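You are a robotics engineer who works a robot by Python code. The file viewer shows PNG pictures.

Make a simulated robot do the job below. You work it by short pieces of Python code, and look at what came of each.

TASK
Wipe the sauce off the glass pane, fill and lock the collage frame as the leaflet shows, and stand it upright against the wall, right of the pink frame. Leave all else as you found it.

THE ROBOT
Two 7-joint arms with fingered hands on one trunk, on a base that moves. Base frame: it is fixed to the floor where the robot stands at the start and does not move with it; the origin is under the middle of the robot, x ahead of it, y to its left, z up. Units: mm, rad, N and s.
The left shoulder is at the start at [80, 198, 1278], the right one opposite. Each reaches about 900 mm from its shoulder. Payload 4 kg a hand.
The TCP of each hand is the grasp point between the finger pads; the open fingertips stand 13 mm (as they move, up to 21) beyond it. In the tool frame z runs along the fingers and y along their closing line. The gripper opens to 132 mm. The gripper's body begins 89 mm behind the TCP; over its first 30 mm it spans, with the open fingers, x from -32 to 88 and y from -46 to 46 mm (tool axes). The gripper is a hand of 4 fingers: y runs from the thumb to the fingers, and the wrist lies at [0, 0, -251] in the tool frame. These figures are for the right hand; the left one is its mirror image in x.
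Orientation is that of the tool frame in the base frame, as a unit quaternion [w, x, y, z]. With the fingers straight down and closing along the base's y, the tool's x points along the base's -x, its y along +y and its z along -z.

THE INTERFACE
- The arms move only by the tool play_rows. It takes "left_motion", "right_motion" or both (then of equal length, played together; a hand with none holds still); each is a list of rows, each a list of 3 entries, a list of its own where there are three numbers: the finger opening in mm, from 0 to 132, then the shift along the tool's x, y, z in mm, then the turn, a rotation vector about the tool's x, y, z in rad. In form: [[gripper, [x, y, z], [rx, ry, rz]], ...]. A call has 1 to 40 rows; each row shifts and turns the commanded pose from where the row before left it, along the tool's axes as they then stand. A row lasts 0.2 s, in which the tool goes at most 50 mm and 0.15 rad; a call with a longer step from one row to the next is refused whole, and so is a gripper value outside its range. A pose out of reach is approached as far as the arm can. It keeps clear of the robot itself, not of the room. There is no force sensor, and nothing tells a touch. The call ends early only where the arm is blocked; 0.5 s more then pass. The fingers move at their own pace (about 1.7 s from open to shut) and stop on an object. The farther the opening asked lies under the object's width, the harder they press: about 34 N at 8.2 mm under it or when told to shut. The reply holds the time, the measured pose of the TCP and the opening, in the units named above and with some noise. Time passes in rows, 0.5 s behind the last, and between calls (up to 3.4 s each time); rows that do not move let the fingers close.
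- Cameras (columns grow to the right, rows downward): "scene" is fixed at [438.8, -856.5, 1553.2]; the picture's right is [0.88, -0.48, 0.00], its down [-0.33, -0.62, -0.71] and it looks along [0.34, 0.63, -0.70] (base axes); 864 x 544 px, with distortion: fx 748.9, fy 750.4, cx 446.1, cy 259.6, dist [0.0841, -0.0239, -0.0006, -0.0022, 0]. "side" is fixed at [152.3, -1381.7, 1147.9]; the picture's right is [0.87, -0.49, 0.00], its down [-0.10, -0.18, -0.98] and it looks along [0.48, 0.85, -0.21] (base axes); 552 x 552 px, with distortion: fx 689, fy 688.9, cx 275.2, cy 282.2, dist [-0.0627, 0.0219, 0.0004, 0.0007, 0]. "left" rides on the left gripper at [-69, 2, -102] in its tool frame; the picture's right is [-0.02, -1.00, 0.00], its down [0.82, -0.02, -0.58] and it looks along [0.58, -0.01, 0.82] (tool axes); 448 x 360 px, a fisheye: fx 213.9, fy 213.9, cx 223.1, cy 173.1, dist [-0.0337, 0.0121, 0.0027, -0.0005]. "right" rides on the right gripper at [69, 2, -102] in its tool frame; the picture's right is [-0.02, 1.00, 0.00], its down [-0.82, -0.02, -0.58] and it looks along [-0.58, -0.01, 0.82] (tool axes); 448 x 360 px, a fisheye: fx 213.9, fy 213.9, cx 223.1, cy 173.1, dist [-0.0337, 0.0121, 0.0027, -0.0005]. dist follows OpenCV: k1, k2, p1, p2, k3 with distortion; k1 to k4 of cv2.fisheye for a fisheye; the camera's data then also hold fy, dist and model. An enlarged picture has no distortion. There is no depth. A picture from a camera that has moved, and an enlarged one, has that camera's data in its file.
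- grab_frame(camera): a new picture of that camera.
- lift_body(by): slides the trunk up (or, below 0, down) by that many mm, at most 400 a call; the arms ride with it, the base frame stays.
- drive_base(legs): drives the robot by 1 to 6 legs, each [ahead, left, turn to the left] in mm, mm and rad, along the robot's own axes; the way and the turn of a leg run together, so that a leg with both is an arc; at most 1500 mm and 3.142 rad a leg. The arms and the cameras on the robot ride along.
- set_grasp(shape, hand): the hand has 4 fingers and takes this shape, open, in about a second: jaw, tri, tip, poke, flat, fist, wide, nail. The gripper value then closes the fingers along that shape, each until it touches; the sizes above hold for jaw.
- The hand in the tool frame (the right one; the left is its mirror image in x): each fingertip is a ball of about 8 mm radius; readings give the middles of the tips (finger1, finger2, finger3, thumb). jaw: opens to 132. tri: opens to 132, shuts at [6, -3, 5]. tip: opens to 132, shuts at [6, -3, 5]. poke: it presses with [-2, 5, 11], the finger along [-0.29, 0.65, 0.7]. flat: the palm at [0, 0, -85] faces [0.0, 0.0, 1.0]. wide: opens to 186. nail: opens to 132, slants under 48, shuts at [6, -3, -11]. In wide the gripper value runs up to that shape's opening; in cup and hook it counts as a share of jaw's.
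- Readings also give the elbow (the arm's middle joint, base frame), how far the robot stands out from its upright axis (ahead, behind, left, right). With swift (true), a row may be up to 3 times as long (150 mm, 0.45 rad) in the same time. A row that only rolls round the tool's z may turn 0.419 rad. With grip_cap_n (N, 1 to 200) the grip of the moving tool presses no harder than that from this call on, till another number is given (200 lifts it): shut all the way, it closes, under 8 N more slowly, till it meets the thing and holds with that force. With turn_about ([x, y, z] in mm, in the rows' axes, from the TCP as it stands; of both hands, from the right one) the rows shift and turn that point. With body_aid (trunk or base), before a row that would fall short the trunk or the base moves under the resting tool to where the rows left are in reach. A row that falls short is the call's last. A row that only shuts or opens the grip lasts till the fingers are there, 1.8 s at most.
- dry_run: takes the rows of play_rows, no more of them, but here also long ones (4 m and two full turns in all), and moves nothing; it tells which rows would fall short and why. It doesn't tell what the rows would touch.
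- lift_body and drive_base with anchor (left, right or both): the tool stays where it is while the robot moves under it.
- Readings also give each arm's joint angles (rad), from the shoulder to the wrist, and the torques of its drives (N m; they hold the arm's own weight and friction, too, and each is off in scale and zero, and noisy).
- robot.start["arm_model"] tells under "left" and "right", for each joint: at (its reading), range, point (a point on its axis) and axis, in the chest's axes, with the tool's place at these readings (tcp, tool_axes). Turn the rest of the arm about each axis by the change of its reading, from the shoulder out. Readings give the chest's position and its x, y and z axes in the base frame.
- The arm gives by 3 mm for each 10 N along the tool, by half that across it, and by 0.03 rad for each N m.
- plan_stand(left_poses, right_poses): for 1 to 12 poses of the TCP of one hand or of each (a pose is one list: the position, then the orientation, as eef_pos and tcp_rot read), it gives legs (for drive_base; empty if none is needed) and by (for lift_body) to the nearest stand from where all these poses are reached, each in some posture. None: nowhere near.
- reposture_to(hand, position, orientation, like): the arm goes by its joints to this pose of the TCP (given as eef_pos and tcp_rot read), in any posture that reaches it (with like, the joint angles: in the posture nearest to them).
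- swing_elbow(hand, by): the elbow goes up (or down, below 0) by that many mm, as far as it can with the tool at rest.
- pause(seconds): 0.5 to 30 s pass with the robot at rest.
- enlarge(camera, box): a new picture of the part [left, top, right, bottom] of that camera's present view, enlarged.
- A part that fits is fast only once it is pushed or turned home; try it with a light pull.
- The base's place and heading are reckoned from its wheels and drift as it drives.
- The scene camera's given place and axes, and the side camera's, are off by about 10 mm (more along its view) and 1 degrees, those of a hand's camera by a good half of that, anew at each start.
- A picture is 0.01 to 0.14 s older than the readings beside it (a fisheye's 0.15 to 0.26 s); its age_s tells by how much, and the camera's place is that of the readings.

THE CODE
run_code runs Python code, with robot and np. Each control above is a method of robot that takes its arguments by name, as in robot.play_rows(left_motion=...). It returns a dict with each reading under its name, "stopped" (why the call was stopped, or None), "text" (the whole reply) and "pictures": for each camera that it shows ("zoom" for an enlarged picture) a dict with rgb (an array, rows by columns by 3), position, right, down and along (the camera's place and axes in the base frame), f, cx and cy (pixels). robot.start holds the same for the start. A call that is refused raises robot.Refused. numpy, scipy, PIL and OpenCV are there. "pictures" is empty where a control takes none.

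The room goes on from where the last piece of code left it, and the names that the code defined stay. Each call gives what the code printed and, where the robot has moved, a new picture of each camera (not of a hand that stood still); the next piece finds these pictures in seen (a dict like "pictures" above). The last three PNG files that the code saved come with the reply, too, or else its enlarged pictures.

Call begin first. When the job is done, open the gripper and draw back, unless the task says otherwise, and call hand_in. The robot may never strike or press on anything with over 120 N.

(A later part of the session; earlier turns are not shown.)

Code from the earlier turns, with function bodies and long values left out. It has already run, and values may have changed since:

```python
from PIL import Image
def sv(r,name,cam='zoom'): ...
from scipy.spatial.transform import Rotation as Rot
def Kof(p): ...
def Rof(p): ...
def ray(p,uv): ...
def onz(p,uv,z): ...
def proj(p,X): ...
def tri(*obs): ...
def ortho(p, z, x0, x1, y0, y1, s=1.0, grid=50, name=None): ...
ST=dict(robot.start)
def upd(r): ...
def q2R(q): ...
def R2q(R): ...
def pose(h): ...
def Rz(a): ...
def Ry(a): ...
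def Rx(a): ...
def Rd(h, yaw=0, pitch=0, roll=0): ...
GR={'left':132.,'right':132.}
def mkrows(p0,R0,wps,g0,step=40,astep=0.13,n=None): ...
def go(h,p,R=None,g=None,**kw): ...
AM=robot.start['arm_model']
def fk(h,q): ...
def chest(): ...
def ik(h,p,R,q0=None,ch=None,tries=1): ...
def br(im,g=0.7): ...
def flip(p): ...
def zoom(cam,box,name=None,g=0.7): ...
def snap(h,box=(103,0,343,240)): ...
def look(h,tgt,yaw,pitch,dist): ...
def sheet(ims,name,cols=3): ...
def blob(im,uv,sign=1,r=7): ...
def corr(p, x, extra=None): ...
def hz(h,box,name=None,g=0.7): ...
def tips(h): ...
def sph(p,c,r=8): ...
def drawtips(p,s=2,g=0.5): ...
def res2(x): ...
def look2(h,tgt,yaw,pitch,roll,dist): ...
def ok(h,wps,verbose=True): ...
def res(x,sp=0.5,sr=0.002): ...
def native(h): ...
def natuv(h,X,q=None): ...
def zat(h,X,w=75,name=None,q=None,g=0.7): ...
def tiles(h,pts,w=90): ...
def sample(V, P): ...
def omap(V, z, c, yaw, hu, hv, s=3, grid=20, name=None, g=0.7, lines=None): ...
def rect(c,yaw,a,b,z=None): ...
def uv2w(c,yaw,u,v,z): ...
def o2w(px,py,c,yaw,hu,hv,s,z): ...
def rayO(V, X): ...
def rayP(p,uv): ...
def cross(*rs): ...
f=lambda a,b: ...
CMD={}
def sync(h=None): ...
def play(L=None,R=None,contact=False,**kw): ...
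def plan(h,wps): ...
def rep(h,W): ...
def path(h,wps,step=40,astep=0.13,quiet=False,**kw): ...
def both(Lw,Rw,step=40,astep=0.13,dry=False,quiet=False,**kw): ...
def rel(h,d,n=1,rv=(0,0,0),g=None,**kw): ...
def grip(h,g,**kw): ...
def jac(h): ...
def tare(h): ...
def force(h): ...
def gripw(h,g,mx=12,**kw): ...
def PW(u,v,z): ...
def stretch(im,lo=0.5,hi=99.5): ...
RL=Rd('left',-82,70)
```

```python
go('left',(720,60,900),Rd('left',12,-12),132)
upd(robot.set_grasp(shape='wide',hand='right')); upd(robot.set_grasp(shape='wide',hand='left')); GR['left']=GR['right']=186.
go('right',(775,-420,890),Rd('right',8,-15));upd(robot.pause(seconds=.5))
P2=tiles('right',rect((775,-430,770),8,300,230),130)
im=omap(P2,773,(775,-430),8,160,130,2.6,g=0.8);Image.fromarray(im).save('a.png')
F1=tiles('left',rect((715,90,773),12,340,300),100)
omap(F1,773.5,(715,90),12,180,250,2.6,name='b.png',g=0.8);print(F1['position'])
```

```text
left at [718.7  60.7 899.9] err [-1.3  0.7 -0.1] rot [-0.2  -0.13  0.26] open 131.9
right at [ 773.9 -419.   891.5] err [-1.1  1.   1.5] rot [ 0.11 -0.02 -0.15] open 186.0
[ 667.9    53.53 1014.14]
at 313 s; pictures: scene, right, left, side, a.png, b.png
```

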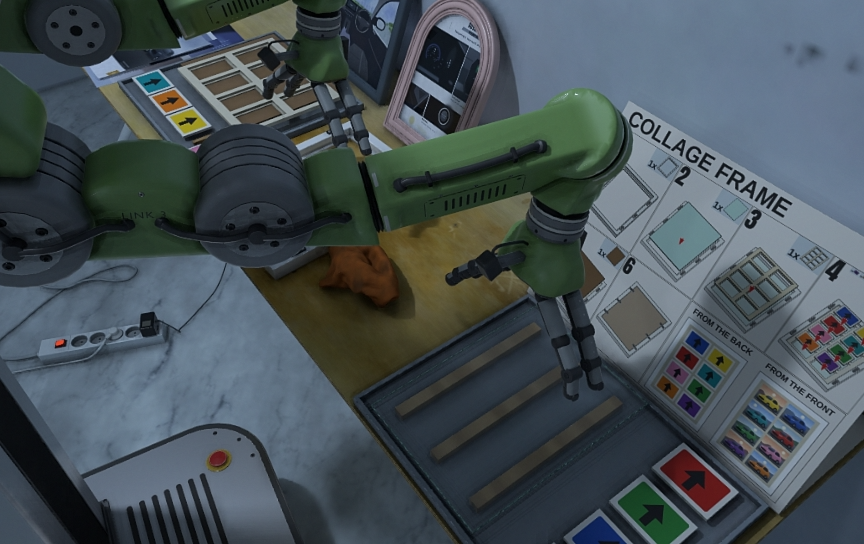

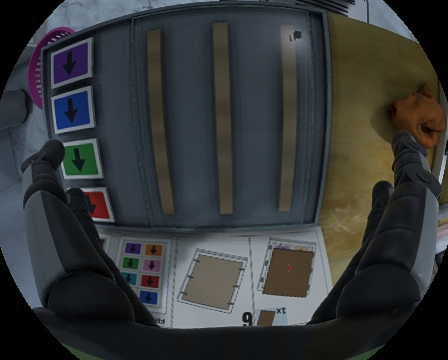

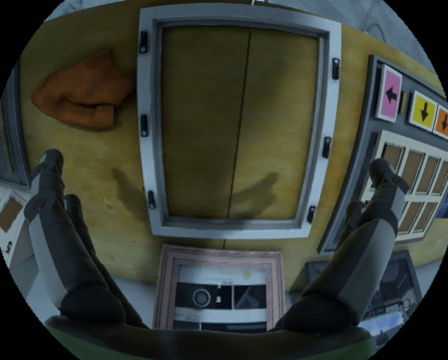

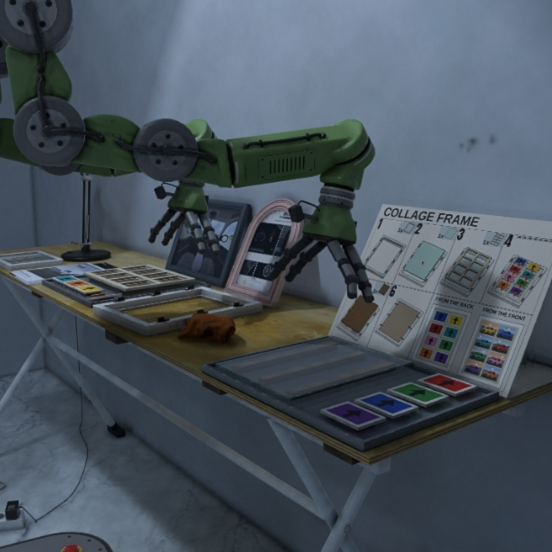

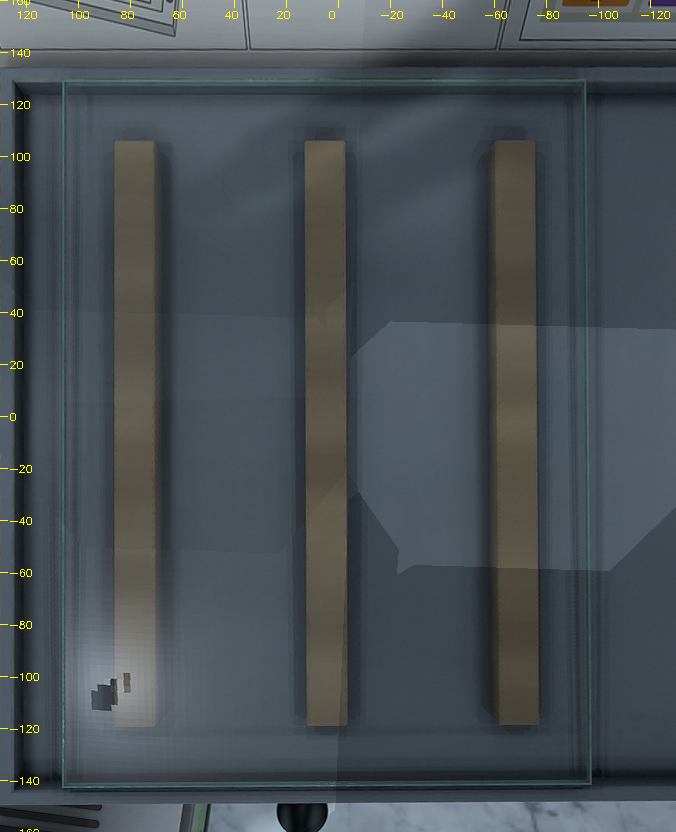

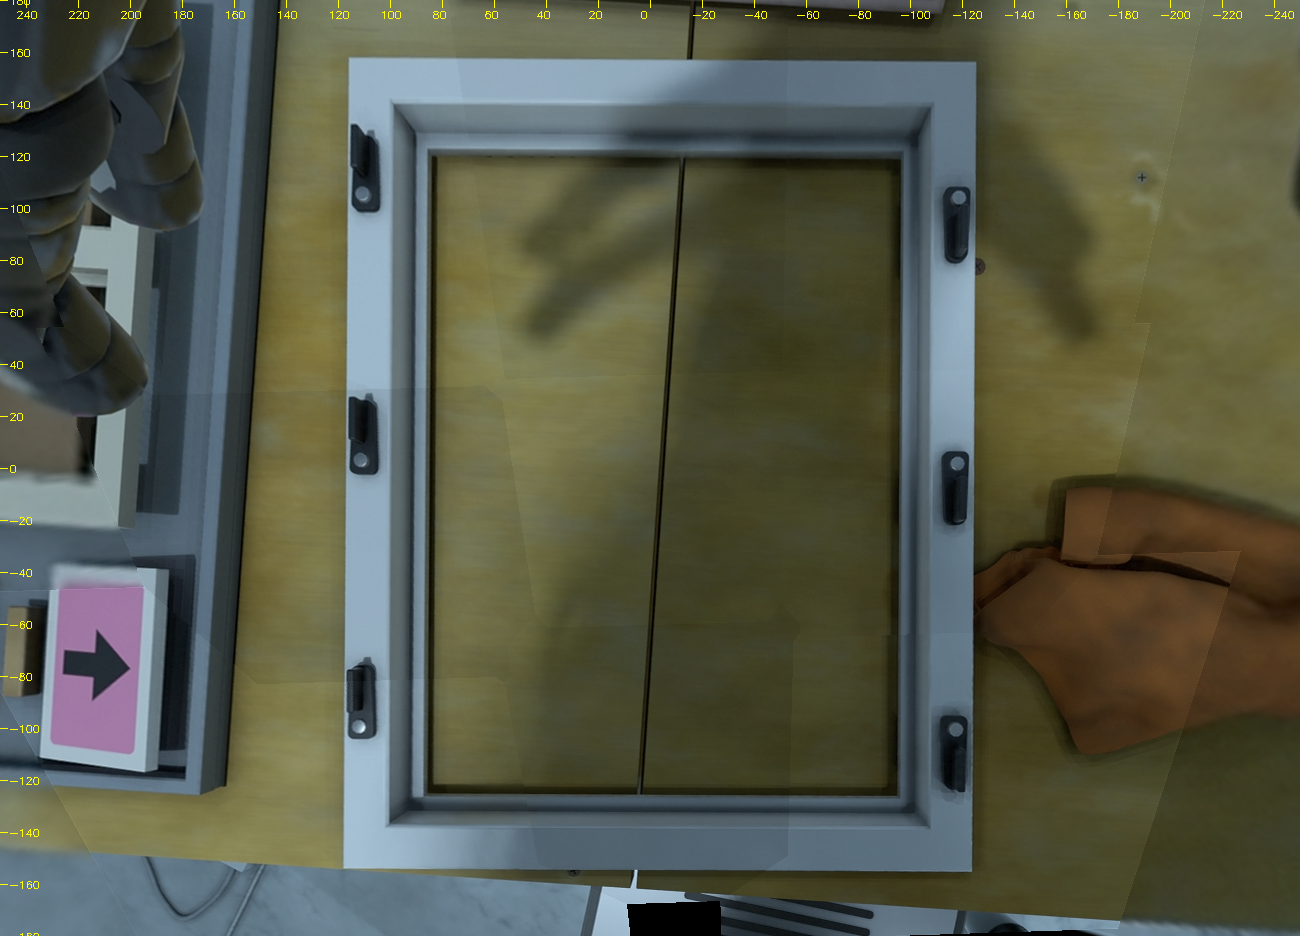

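```python
FRC=uv2w((715,90),12,1.06,-4.13,773.5);FRY=11.64;print(FRC)
PC=PW(-6.7,4.5,772);PY=8.2
TILT=25
def hold(c,Rp,w,ext=0):
    o={}
    for h,s in(('left',1),('right',-1)):
        R=Rp@Rd(h,90*s,-TILT);ball=np.array(c,float)+Rp@[0,s*(w/2+8+ext),0]
        o[h]=(ball-R@[18*s,0,5],R)
    return o
def hb(L,g=None,**kw): return both([(o['left'][0],o['left'][1],g) for o in L],[(o['right'][0],o['right'][1],g) for o in L],**kw)
for c,y in((PC,PY),(PC+[0,0,55],PY),((740,-170,827),10),(FRC+[0,0,55],FRY),(FRC+[0,0,8],FRY)):
    o=hold(c,Rz(y),202)
    for h in o: print(h,o[h][0],ik(h,*o[h]))
print(ST['chest position'])
```

```text
[716.9   86.18 773.5 ]
left [ 754.22 -332.65  784.14] (0.0017108562241777258, array([-0.71,  0.3 ,  0.71,  0.36,  0.67, -1.23,  1.08]))
right [ 781.26 -520.31  784.14] (0.00383127415171398, array([0.65, 0.7 , 0.21, 0.4 , 2.79, 1.99, 1.66]))
left [ 754.22 -332.65  839.14] (0.0014165514746377352, array([-0.71,  0.2 ,  0.91,  0.4 ,  0.7 , -1.4 ,  1.18]))
right [ 781.26 -520.31  839.14] (0.0016992149530524598, array([0.65, 0.54, 0.46, 0.51, 2.63, 2.28, 1.55]))
left [723.54 -76.64 839.14] (0.0009736544850174692, array([-0.21, -0.62,  1.43,  0.76,  0.92, -1.69,  0.86]))
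right [ 756.46 -263.36  839.14] (0.0018337772740279305, array([ 0.18, -0.12,  0.82,  1.02,  2.69,  2.35,  2.01]))
left [697.77 179.03 840.64] (0.00036082881630022305, array([ 0.52, -0.57,  1.46,  0.66,  1.12, -2.08,  0.4 ]))
right [736.02  -6.67 840.64] (0.006021855939070587, array([-0.43,  0.13,  0.38,  1.3 ,  2.86,  2.08,  2.74]))
left [697.77 179.03 793.64] (0.0003379506668231919, array([ 0.52, -0.49,  1.3 ,  0.65,  1.05, -1.95,  0.3 ]))
right [736.02  -6.67 793.64] (10.090080973496038, array([-0.45,  0.41, -0.21,  1.53,  2.86,  1.99,  2.77]))
[280.8, -97.3, 1330.1]
at 313 s; pictures: none, as the robot has not moved
```

```python
def margin(h,q):
    rg=np.array(AM[h]['range']);return np.minimum(q-rg[:,0],rg[:,1]-q)
for TILT in(25,20):
  for zc in(1330,1280,1230):
    ch=(np.array([278,-95,zc]),np.eye(3));s=''
    for c,y in((PC,PY),(FRC+[0,0,55],FRY),(FRC+[0,0,8],FRY)):
        o=hold(c,Rz(y),202)
        for h in o:
            e,q=ik(h,*o[h],ch=ch);m=margin(h,q);s+=' %s e%.0f m%.2f(j%d)'%(h[0],e,m.min(),m.argmin()+1)
    print(TILT,zc,s)
TILT=25
o=hold(FRC+[0,0,8],Rz(FRY),202)
for e,q in ik('right',*o['right'],tries=14):
    if e<1: print(q)
```

```text
25 1330  l e0 m0.32(j4) r e0 m0.06(j5) l e0 m0.20(j3) r e0 m0.00(j5) l e0 m0.36(j3) r e10 m0.00(j5)
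25 1280  l e0 m0.36(j4) r e0 m0.21(j5) l e0 m0.02(j3) r e0 m0.04(j5) l e0 m0.19(j3) r e0 m0.00(j5)
25 1230  l e0 m0.38(j4) r e0 m0.36(j6) l e0 m0.00(j3) r e0 m0.16(j5) l e0 m0.01(j3) r e0 m0.04(j5)
20 1330  l e0 m0.31(j4) r e0 m0.12(j5) l e0 m0.20(j3) r e0 m0.04(j5) l e0 m0.35(j3) r e0 m0.00(j5)
20 1280  l e0 m0.33(j4) r e0 m0.26(j5) l e0 m0.03(j3) r e0 m0.16(j5) l e0 m0.19(j3) r e0 m0.04(j5)
20 1230  l e0 m0.35(j4) r e0 m0.38(j6) l e0 m0.00(j3) r e0 m0.31(j5) l e0 m0.02(j3) r e0 m0.17(j5)
[-0.43  0.06  0.53  1.04  1.   -1.84  0.81]
[-0.43  0.52 -0.45  1.63  1.05 -1.93  0.89]
at 313 s; pictures: none, as the robot has not moved
```

```python
for zc in(1300,1260):
  q=np.array([-0.43,0.06,0.53,1.04,1.,-1.84,0.81]);ch=(np.array([278,-95,zc]),np.eye(3))
  for c,y in((FRC+[0,0,8],FRY),(FRC+[0,0,55],FRY),((740,-170,827),10),(PC+[0,0,55],PY),(PC,PY)):
    o=hold(c,Rz(y),202);e,q=ik('right',*o['right'],q0=q,ch=ch);print(zc,round(e),q,margin('right',q).min())
print(ST['right_joint angles'],ST['left_joint angles'])
```

```text
1300 0 [-0.43  0.03  0.6   1.07  1.06 -1.94  0.89] 0.9182428172359485
1300 0 [-0.43 -0.01  0.73  1.1   1.15 -2.1   1.02] 0.7621471573833216
1300 0 [ 0.18 -0.12  0.85  1.06  1.42 -2.49  0.75] 0.36976343974828874
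1300 0 [ 0.65  0.55  0.39  0.68  1.3  -2.49  0.25] 0.3703459586236062
1300 0 [ 0.65  0.67  0.16  0.63  1.09 -2.21  0.01] 0.5940905340740192
1260 0 [-0.43 -0.01  0.72  1.09  1.13 -2.08  1.  ] 0.7869830926942534
1260 0 [-0.43 -0.04  0.85  1.09  1.23 -2.23  1.13] 0.6363673467834836
1260 0 [ 0.18 -0.17  1.04  1.    1.53 -2.63  0.89] 0.23658351623861007
1260 0 [ 0.65  0.5   0.54  0.67  1.48 -2.69  0.45] 0.16843431447529778
1260 0 [ 0.65  0.58  0.3   0.71  1.25 -2.43  0.2 ] 0.43052117870093687
[0.243, 0.089, 1.1, 0.51, 2.044, 2.515, 0.171] [-0.073, -0.374, 1.456, 0.674, 1.084, -2.546, -0.25]
at 313 s; pictures: none, as the robot has not moved
```

```python
upd(robot.set_grasp(shape='jaw',hand='right')); upd(robot.set_grasp(shape='jaw',hand='left')); GR['left']=GR['right']=132.
go('right',(660,-480,920),Rd('right',-20,0),88)
o=hold(PC+[-60,0,110],Rz(PY),202,10)
e,q=ik('right',*o['right'],q0=[0.65,0.55,0.39,0.68,1.3,-2.49,0.25]);print(e,q,ST['right_joint angles'])
def jpath(h,q1):
    q0=np.array(ST[h+'_joint angles']);cp,cR=chest()
    for t in np.linspace(0,1,9):
        a,b,pts=fk(h,q0+(q1-q0)*t);print(cR@a+cp,cR@b[:,2],cR@pts[5]+cp)
jpath('right',q);print(o['right'][0])
```

```text
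right at [ 658.8 -479.5  921.4] err [-1.2  0.5  1.4] rot [ 0.09 -0.13  0.19] open 85.5
0.0007008829893983452 [ 0.73  0.23  0.85  0.62  1.48 -2.73  0.39] [0.56, -0.564, 1.347, 1.162, 2.143, 2.522, 0.358]
[ 657.58 -480.95  921.18] [ 0.01 -0.   -1.  ] [ 656.01 -480.9  1172.48]
[ 672.99 -641.8   954.23] [ 0.02 -0.57 -0.82] [ 668.72 -498.28 1160.48]
[ 729.26 -742.61 1051.66] [ 0.19 -0.9  -0.39] [ 681.01 -516.45 1150.01]
[ 818.26 -752.65 1153.4 ] [ 0.5  -0.87  0.05] [ 692.74 -535.28 1141.14]
[ 909.76 -682.21 1200.63] [ 0.82 -0.51  0.27] [ 703.76 -554.69 1133.91]
[ 962.35 -575.67 1166.06] [ 0.99 -0.    0.15] [ 713.9  -574.53 1128.36]
[ 944.3  -490.05 1067.51] [ 0.88  0.42 -0.23] [ 723.04 -594.68 1124.51]
[ 853.23 -470.01  957.42] [ 0.49  0.58 -0.66] [ 731.05 -614.99 1122.36]
[ 722.69 -530.2   894.14] [-0.06  0.42 -0.91] [ 737.81 -635.28 1121.91]
[ 722.69 -530.2   894.14]
at 317 s; pictures: scene, right, left, side
```

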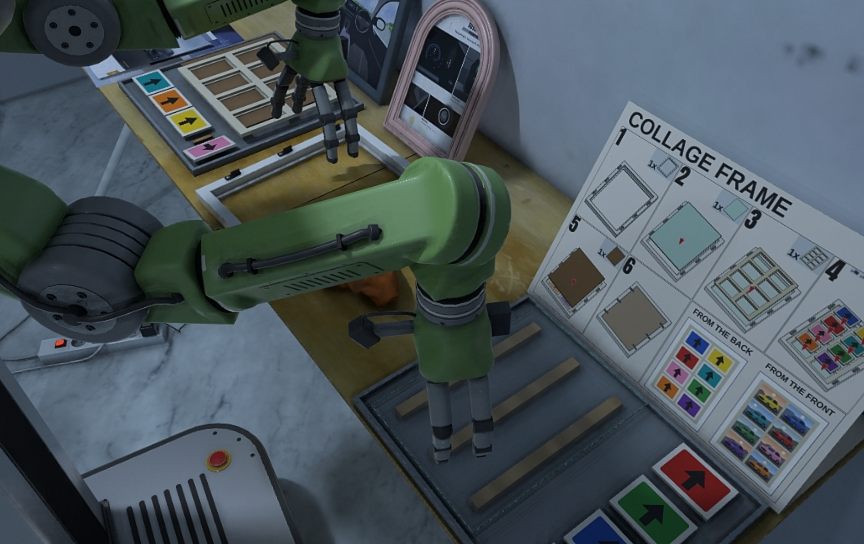

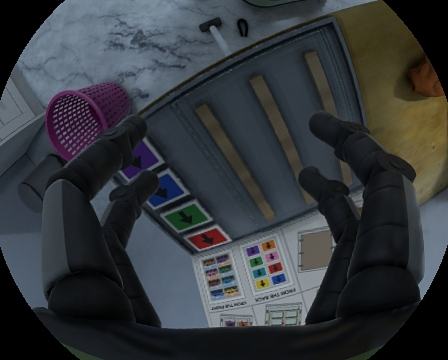

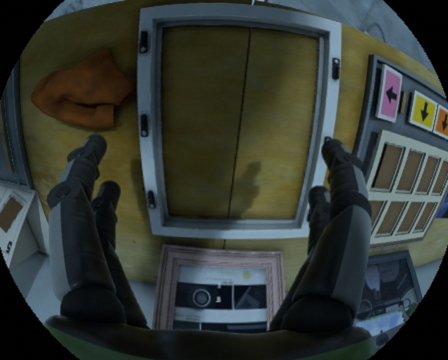

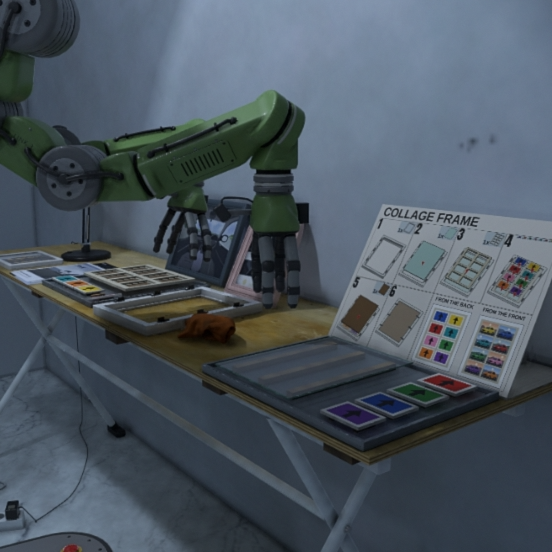

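```python
go('right',(600,-540,900),Rd('right',-40,0),88)
tp=np.array([620,-560,890]);tR=o['right'][1]
e,q=ik('right',tp,tR,q0=q);print(e,q);jpath('right',q)
try:
    r=upd(robot.reposture_to(hand='right',position=tp.tolist(),orientation=R2q(tR),like=q.tolist()));sync('right');print(r['text'])
except robot.Refused as ex: print('refused',ex)
```

```text
right at [ 600.5 -538.6  899.6] err [ 0.5  1.4 -0.4] rot [ 0.03 -0.25  0.01] open 85.5
0.00043332230053656366 [ 0.93 -0.06  1.17  0.58  1.53 -2.86  0.29]
[ 599.08 -540.51  901.36] [ 0.01 -0.   -1.  ] [ 597.7  -540.01 1152.66]
[ 581.05 -698.97  940.28] [-0.1  -0.57 -0.82] [ 604.98 -555.92 1145.5 ]
[ 618.23 -804.14 1043.4 ] [ 0.03 -0.92 -0.38] [ 611.57 -571.88 1139.14]
[ 705.96 -822.55 1148.41] [ 0.35 -0.93  0.06] [ 617.43 -587.82 1133.57]
[ 808.43 -759.18 1195.32] [ 0.74 -0.62  0.26] [ 622.55 -603.69 1128.82]
[ 873.74 -652.81 1158.11] [ 0.98 -0.13  0.13] [ 626.89 -619.42 1124.86]
[ 860.79 -557.63 1057.55] [ 0.92  0.31 -0.26] [ 630.44 -634.93 1121.71]
[ 763.87 -519.93  948.73] [ 0.52  0.52 -0.68] [ 633.19 -650.18 1119.35]
[ 620. -560.  890.] [-0.06  0.42 -0.91] [ 635.12 -665.08 1117.78]
time_s: 324.2
left_eef_pos: [717.2, 59.8, 899.9]
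left_tcp_rot: [0.011, 0.989, 0.105, -0.103]
left_opening: 132.0
left_shape: jaw
left_fingertips: [[-17.1, 74.9, 5.2], [18.2, 74.9, 5.0], [18.1, -73.3, 4.3], [-17.8, -73.8, 4.9]]
left_joint angles: [-0.073, -0.335, 1.319, 0.766, 1.08, -2.541, -0.255]
left_joint torques: [-0.36, 8.06, 12.01, 6.78, 0.06, 0.04, 0.0]
left_elbow: [462.0, 92.7, 1127.0]
right_eef_pos: [620.3, -559.7, 890.3]
right_tcp_rot: [-0.165, 0.638, 0.739, 0.142]
right_opening: 85.6
right_shape: jaw
right_fingertips: [[17.9, 52.1, 4.4], [-18.7, 50.9, 6.0], [-18.3, -52.5, 4.1], [19.4, -52.1, 5.4]]
right_joint angles: [0.934, -0.031, 1.025, 0.691, 1.546, -2.882, 0.305]
right_joint torques: [-1.24, 14.52, 14.21, 8.61, 0.09, 0.11, 0.13]
right_elbow: [450.0, -418.3, 1119.2]
trunk travel left (down, up): [-737.0, 103.0]
robot x, y, heading: [277.0, -95.2, 0.002]
stands out: [554.0, 275.0, 275.0, 632.0]
chest position: [280.7, -97.4, 1348.7]
chest axes: [[1.0, 0.001, -0.0018], [-0.001, 1.0, 0.0009], [0.0018, -0.0009, 1.0]]
at 324 s; pictures: scene, right, side
```

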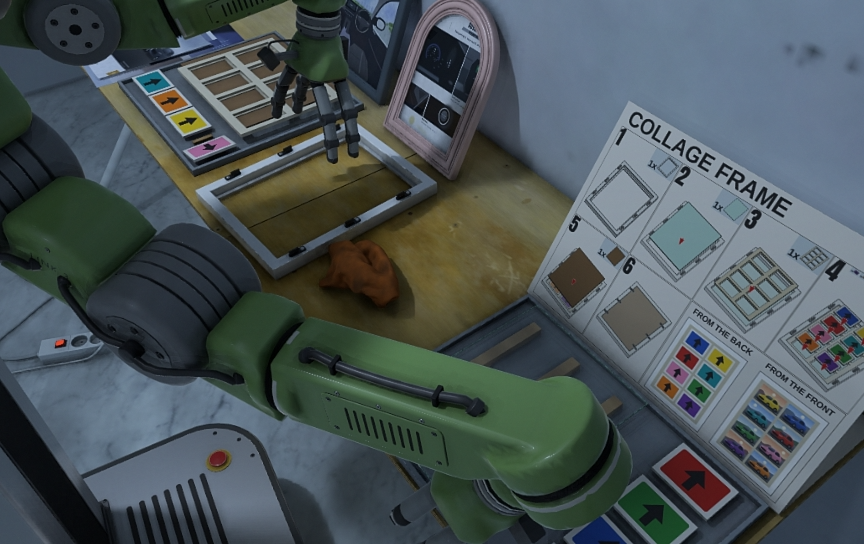

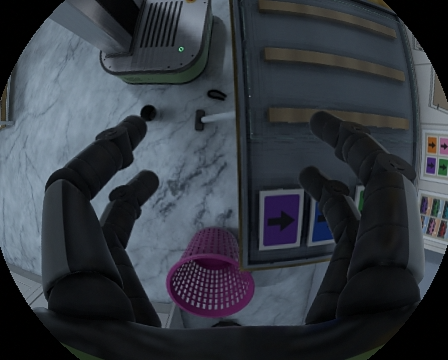

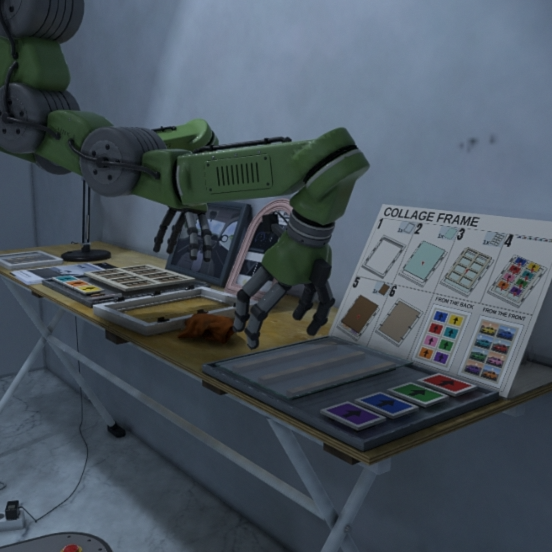

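```python
o=hold(PC+[0,0,45],Rz(PY),202,0)
go('right',*o['right'],88)
o2=hold(PC+[-20,130,85],Rz(PY),202,0)
if ok('left',[o2['left'],o['left']]): path('left',[(o2['left'][0],o2['left'][1],88),o['left']])
upd(robot.pause(seconds=.5))
for h in('left','right'): print(h,tips(h),ST[h+'_joint angles'])
HL=tiles('left',rect(PW(-6.7,100,773),8,280,60),130);HR=tiles('right',rect(PW(-6.7,-95,773),8,280,60),130)
L=[[(-136,101),(136,101),(136,-101),(-136,-101),(-136,101)]]
sheet([omap(HL,773.5,PC,PY,150,130,2.6,lines=L),omap(HR,773.5,PC,PY,150,130,2.6,lines=L)],'a.png')
```

```text
right at [ 781.2 -520.2  827.8] err [-0.06  0.11 -1.34] rot [0.21 0.02 0.02] open 85.6
left at [ 752.8 -334.6  830.7] err [-1.42 -1.95  1.56] rot [-0.01  0.13  0.25] open 87.3
left [[ 809.19 -344.65  832.62]
 [ 804.31 -313.16  817.19]
 [ 700.96 -328.58  816.77]
 [ 705.37 -360.34  833.19]] [-0.716, 0.225, 0.867, 0.361, 0.686, -1.335, 1.15]
right [[ 830.86 -495.13  831.46]
 [ 834.24 -527.41  814.43]
 [ 731.91 -542.3   816.07]
 [ 727.43 -507.92  830.95]] [0.653, 0.574, 0.347, 0.543, 1.096, -2.215, 0.009]
at 330 s; pictures: scene, right, left, side, a.png
```

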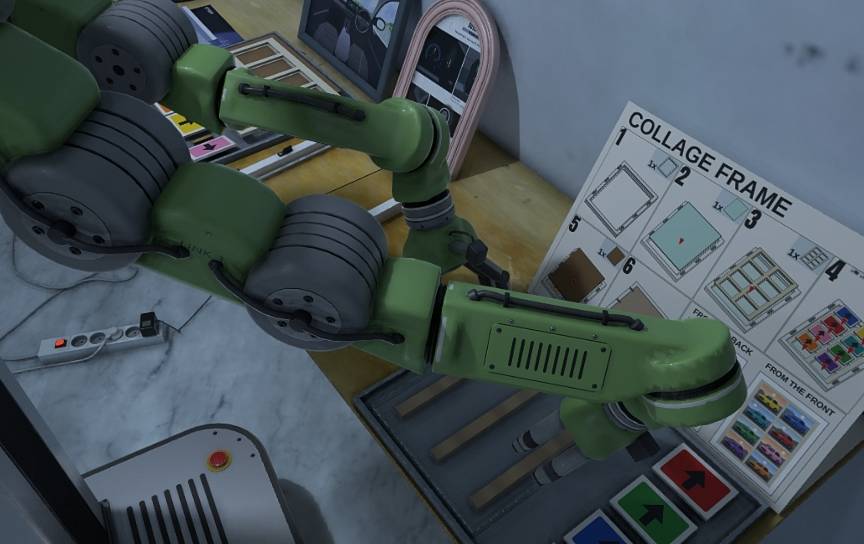

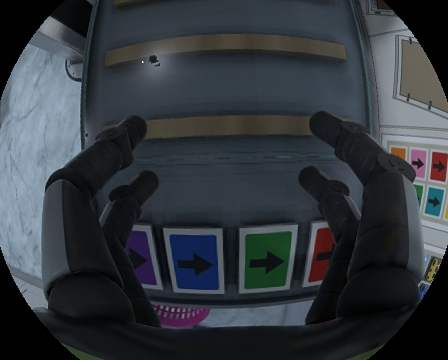

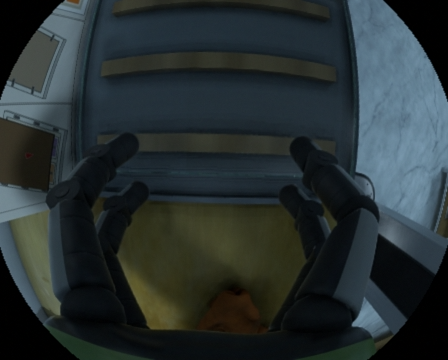

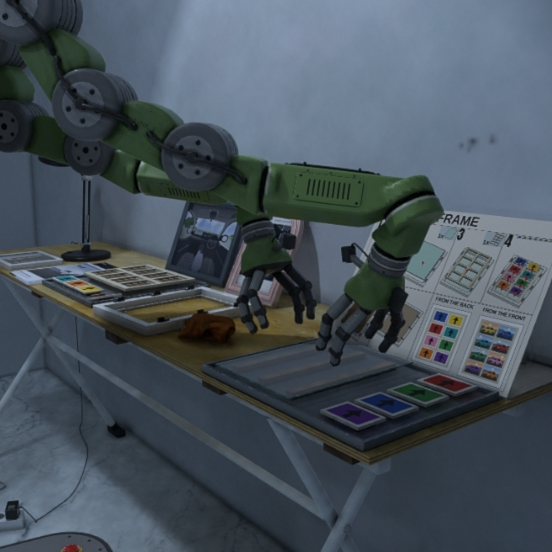

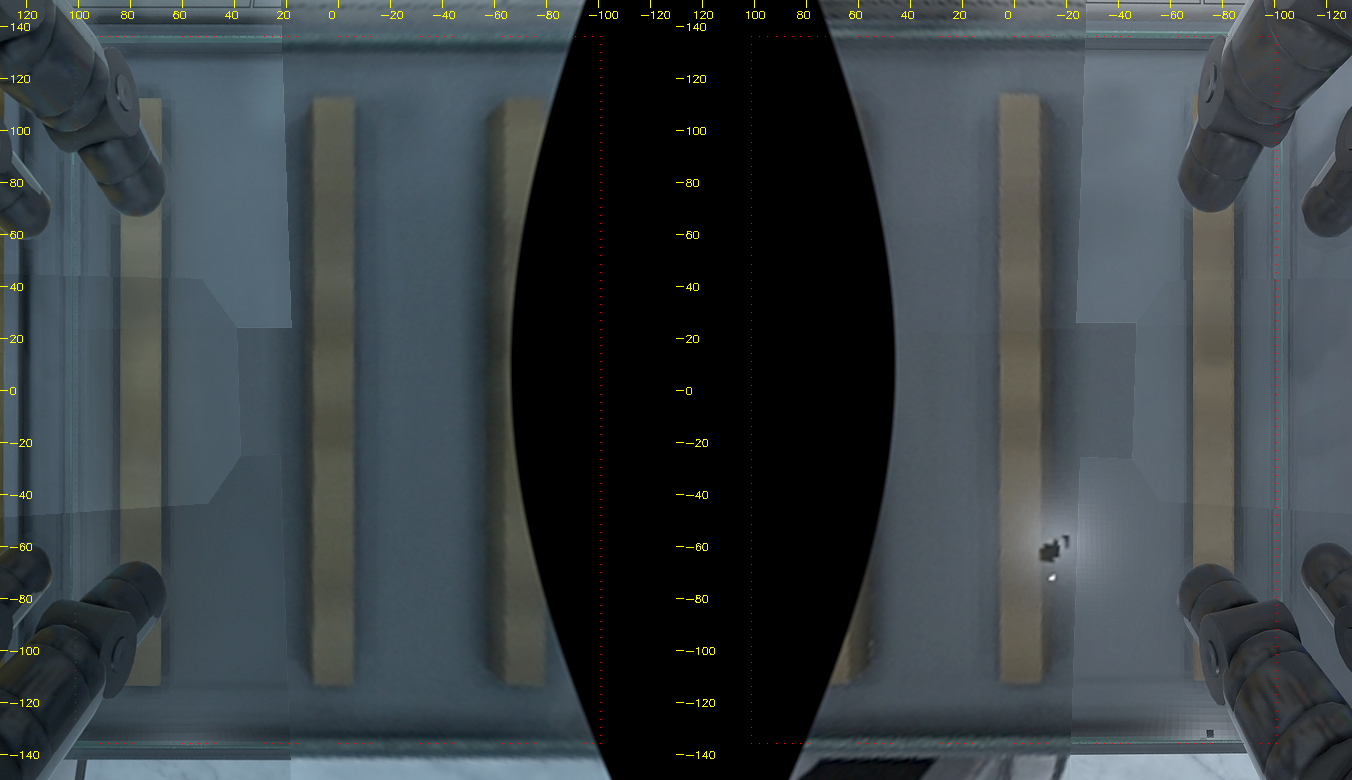

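```python
def balls(h):
    t=tips(h);return t[[1,2]]
def nballs(h):
    p,R=pose(h);s=1 if h=='left' else -1;return p+R@[18*s,0,5]
hb([hold(PC+[0,0,16],Rz(PY),202,-26)],step=12);tare('left');tare('right')
for dz in np.arange(13,5,-1.):
    hb([hold(PC+[0,0,dz],Rz(PY),202,-26)],contact=True,quiet=True)
    Fl,Fr=force('left'),force('right');print(772+dz,nballs('left')[2].round(1),Fl,nballs('right')[2].round(1),Fr)
    if min(Fl[2],Fr[2])>4: break
print(balls('left'),balls('right'))
hb([hold(PC+[0,0,16],Rz(PY),202,-26)],contact=True);
```

```text
left at [ 758.5 -358.9  799.2] err [ 0.57 -0.52 -0.94] rot [0.09 0.2  0.15] open 87.3
right at [ 778.3 -495.8  799.6] err [ 0.75 -1.23 -0.54] rot [-0.3   0.32  0.01] open 85.6
785.0 785.2 [0.14 0.07 0.33] 785.1 [-0.28  0.06  0.77]
784.0 784.0 [ 0.21 -0.37 -0.18] 784.7 [-0.24 -0.16  0.24]
783.0 783.1 [ 0.09 -0.02  0.09] 783.2 [-0.24 -0.12  1.07]
782.0 782.4 [ 0.4  -0.18 -0.17] 782.3 [-0.08 -0.02  0.37]
781.0 780.9 [ 0.07 -0.09  0.82] 781.7 [-0.31  0.28  0.85]
780.0 782.0 [0.25 0.74 2.89] 781.3 [-0.37 -0.45  3.7 ]
779.0 781.1 [-0.94  0.77  4.92] 781.3 [ 0.2  -0.55  4.57]
[[ 807.82 -335.22  782.01]
 [ 704.77 -351.34  780.8 ]] [[ 830.79 -501.93  781.26]
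 [ 727.53 -517.36  782.01]]
left at [ 756.9 -357.6  799.2] err [-1.03  0.78 -0.94] rot [0.1  0.04 0.18] open 87.9
right at [ 777.5 -494.4  801.1] err [-0.05  0.17  0.96] rot [-0.19  0.11 -0.11] open 88.5
at 338 s; pictures: scene, right, left, side
```

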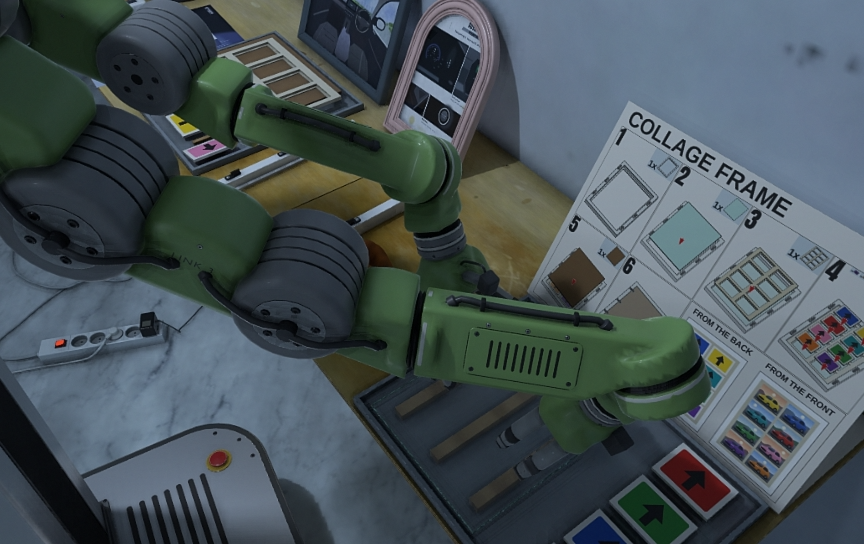

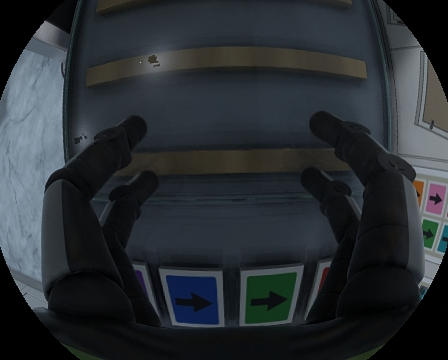

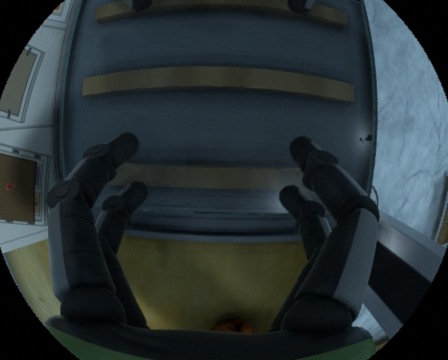

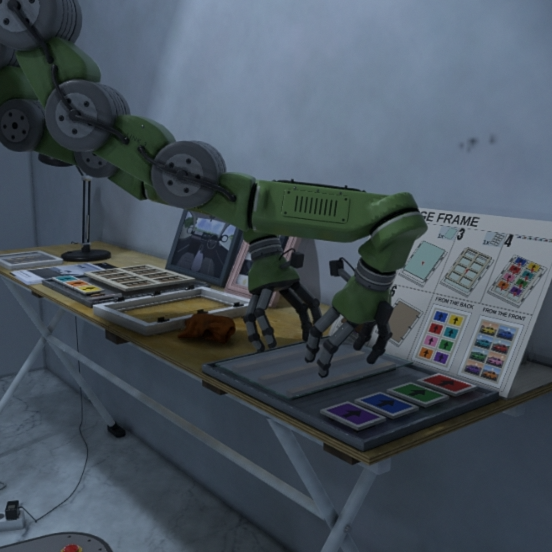

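```python
PC=np.array([PC[0],PC[1],771.2]);RP=Rz(PY)
hb([hold(PC+[0,0,16],RP,202,5.5)],step=15,quiet=True)
hb([hold(PC,RP,202,5.5)],step=4);tare('left');tare('right')
def status(c,Rp):
    s=''
    for h in('left','right'):
        b=(balls(h)-c)@Rp;s+=' %s v %.1f %.1f z %.1f %.1f F %s'%(h[0],b[0,1],b[1,1],b[0,2],b[1,2],np.round(force(h)@Rp,1))
    return s
for ext in np.arange(3,-9,-1.):
    hb([hold(PC,RP,202,ext)],contact=True,quiet=True);print(ext,status(PC,RP))
    if (force('left')@RP)[1]-(force('right')@RP)[1]>2*14: break
EXT=ext
```

```text
left at [ 752.2 -326.2  783.5] err [-1.23  1.    0.16] rot [0.17 0.12 0.17] open 87.9
right at [ 783.7 -525.3  784.2] err [1.66 0.45 0.86] rot [-0.28  0.   -0.06] open 88.5
3.0  l v 111.2 110.4 z 1.2 -0.8 F [ 0.5 -0.6 -0.6] r v -112.0 -113.0 z -0.4 1.3 F [-0.  -0.5  1. ]
2.0  l v 110.8 110.0 z 1.0 -1.0 F [ 0.8 -0.3 -0.9] r v -110.9 -111.9 z -1.6 0.1 F [-0.1 -0.6  1.3]
1.0  l v 109.7 108.8 z -0.2 -2.2 F [0.3 0.8 0.2] r v -111.0 -112.0 z -0.5 1.2 F [-0.  -0.6  0.2]
0.0  l v 109.3 108.0 z 0.1 -0.9 F [-0.   1.2  0.1] r v -108.8 -109.8 z -0.2 1.5 F [-0.2 -0.4  1. ]
-1.0  l v 108.9 107.6 z 1.6 0.6 F [ 0.7  0.7 -1.5] r v -108.6 -109.9 z 0.2 1.9 F [ 0.2 -1.9  0.7]
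-2.0  l v 108.4 106.9 z 1.2 -1.2 F [ 0.8  3.  -0.7] r v -108.2 -109.5 z 0.1 1.8 F [-0.1 -3.1  1.7]
-3.0  l v 108.1 107.6 z -1.0 -1.1 F [ 0.5  5.8 -0.1] r v -108.9 -108.8 z 0.2 1.0 F [-0.7 -6.6  2.2]
-4.0  l v 107.6 107.9 z -3.0 -1.4 F [ 1.3  7.5 -1.1] r v -110.2 -111.2 z -1.1 0.6 F [-0.4 -8.8  2.1]
-5.0  l v 107.7 107.9 z -1.9 -1.5 F [ 0.3 11.3  1.4] r v -110.7 -111.0 z 0.8 0.7 F [ -0.  -11.1   2.1]
-6.0  l v 108.3 108.4 z -0.7 -0.5 F [ 1.1 11.4  0.4] r v -107.5 -107.8 z 1.9 1.9 F [ -0.2 -11.9   2.2]
-7.0  l v 108.1 108.2 z -1.1 -0.9 F [ 1.6 14.4 -0.2] r v -108.5 -108.8 z 4.1 3.7 F [ -0.3 -15.3   4.2]
at 347 s; pictures: scene, right, left, side
```

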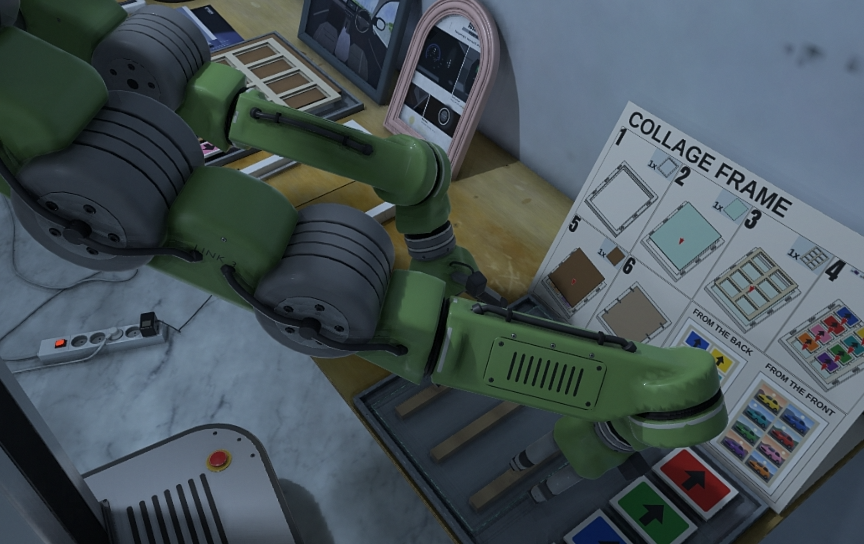

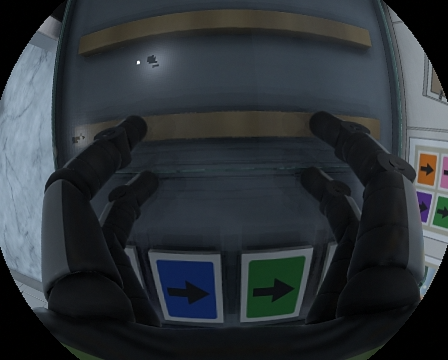

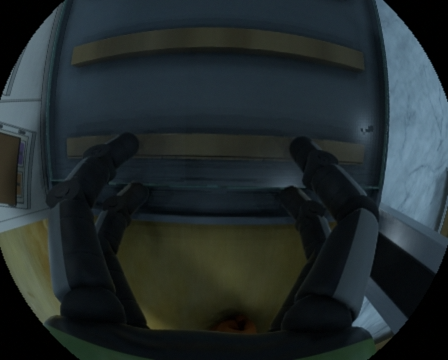

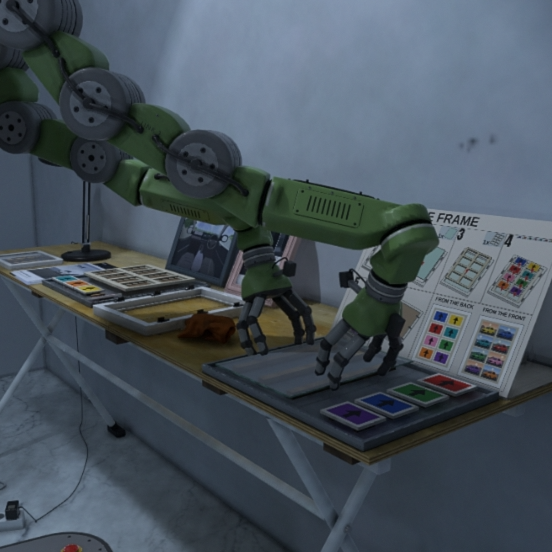

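```python
upd(robot.pause(seconds=1));print(status(PC,RP))
for h in('left','right'):
    p,R=pose(h);print(h,ST[h+'_fingertips'],(p-CMD[h][0])@RP,np.degrees(Rot.from_matrix(R@CMD[h][1].T).as_rotvec())@RP)
ims=[]
for h in('left','right'):
    q=native(h)
    for b in balls(h): ims.append(br(zat(h,b,50,q=q)['rgb'],.5))
sheet(ims,'a.png',2)
zoom('side',(300,345,392,400),'b.png',.6);
```

```text
l v 108.2 108.3 z -1.0 -0.7 F [ 0.7 15.2  0.8] r v -108.7 -108.2 z 3.6 1.6 F [  0.  -15.5   3.8]
left [[-17.9, 52.2, 4.5], [18.0, 52.7, 4.5], [18.1, -51.8, 4.6], [-18.4, -52.8, 4.5]] [-0.39  5.79 -1.44] [ 0.95  0.25 -0.04]
right [[17.9, 52.1, 4.4], [-18.2, 52.1, 4.3], [-18.4, -51.1, 6.0], [19.4, -52.1, 5.4]] [-0.44 -6.12  2.76] [-0.55 -0.19 -0.03]
at 348 s; pictures: scene, side, a.png, b.png
```

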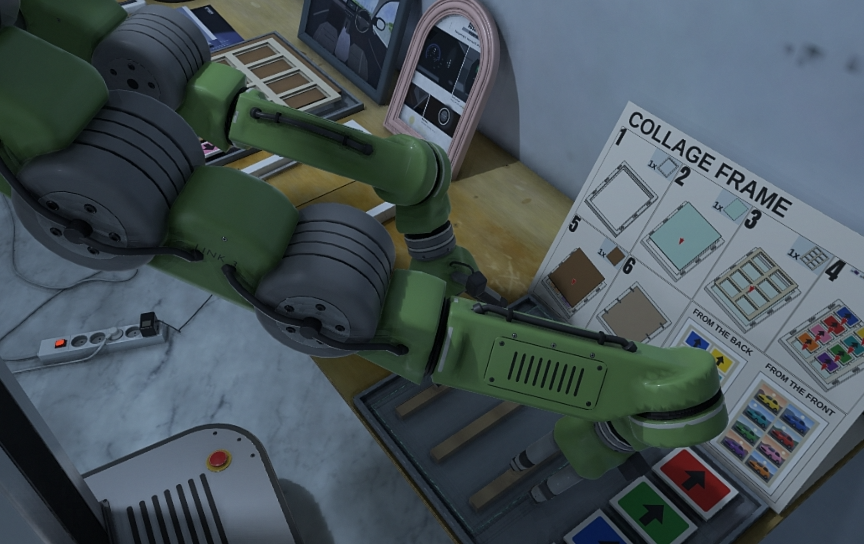

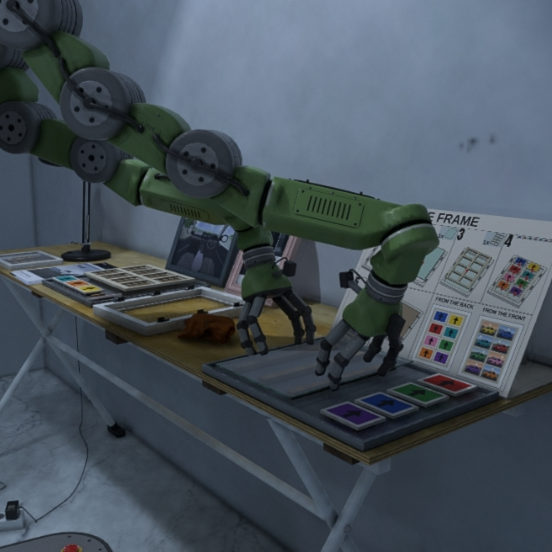

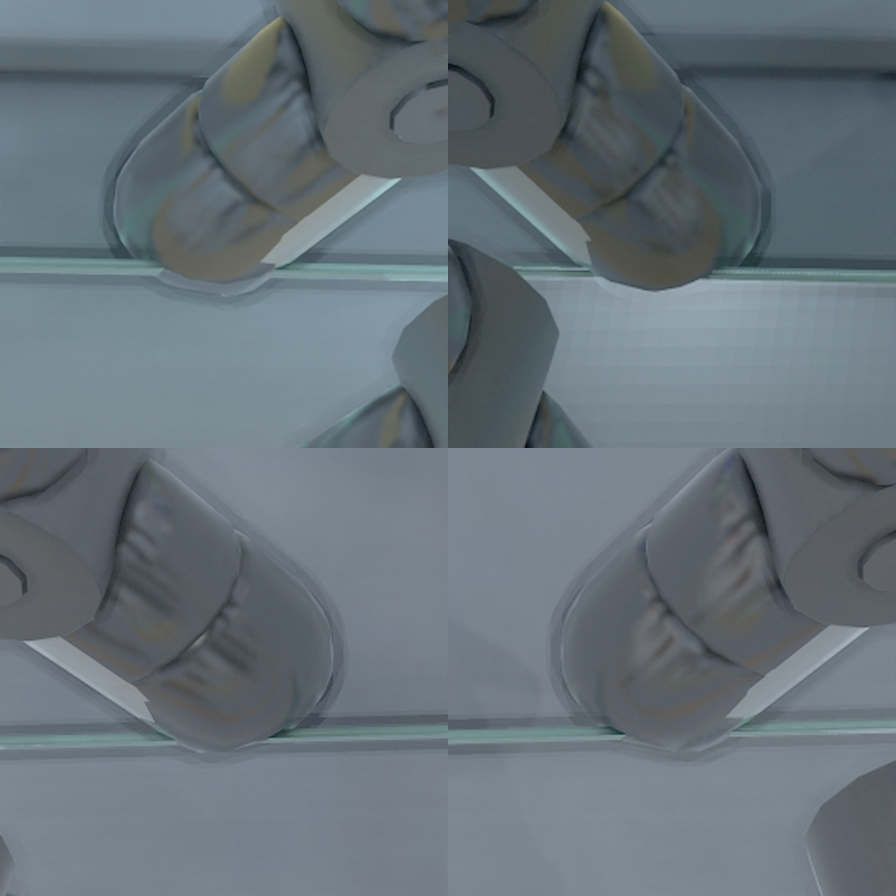

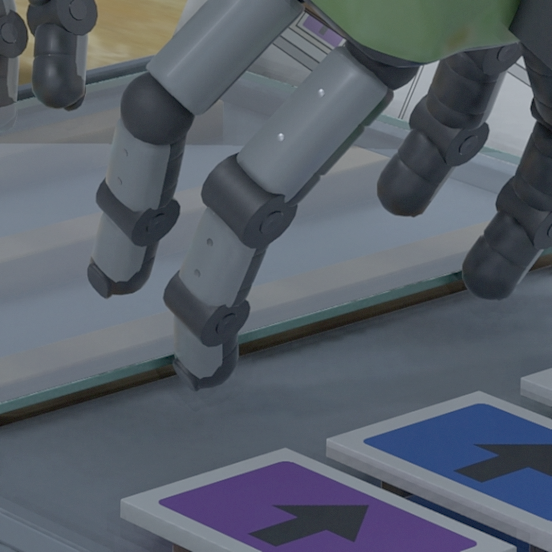

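```python
def st2(c,Rp):
    s=''
    for h in('left','right'):
        b=(nballs(h)-c)@Rp;s+=' %s %s F %s'%(h[0],np.round(b,1),np.round(force(h)@Rp,1))
    return s
hb([hold(PC,RP,202,1.5)],step=2,contact=True,quiet=True);print(st2(PC,RP))
G0=PC+[0,0,-1.2]
hb([hold(G0,RP,202,1.5)],quiet=True);print(st2(PC,RP));tare('left');tare('right')
EXT=-8
hb([hold(G0,RP,202,EXT)],step=2,contact=True,quiet=True);print(st2(PC,RP))
zoom('side',(300,345,392,400),'a.png',.6)
hb([hold(G0+[0,0,7],RP,202,EXT)],step=2,contact=True,quiet=True);print(st2(PC,RP))
upd(robot.pause(seconds=3));print(st2(PC,RP))
zoom('side',(300,345,392,400),'b.png',.6)
zoom('side',(205,335,297,400),'c.png',.6);
```

```text
l [ -0.4 109.2   0.4] F [ 0.3 -0.6 -1. ] r [  -0.6 -110.2   -0.7] F [-0.2 -0.1  0.4]
 l [ -0.2 110.7  -0.7] F [-0.   0.2  0. ] r [  -0.8 -111.2   -0.6] F [ 0.1 -0.3  0.4]
 l [ -0.5 106.6  -2.9] F [ 1.3 13.6  0.1] r [   0.5 -107.8    2.2] F [ -0.4 -16.    3.6]
 l [ -1.8 107.    1.2] F [ 2.1 12.6 -4.4] r [  -0.7 -107.5    8.2] F [ -0.8 -14.4   2.6]
 l [ -1.9 106.9   1.3] F [ 1.6 12.7 -3.8] r [  -0.8 -107.4    8.2] F [ -0.9 -14.1   2.8]
at 356 s; pictures: scene, right, left, side, a.png, b.png, c.png
```

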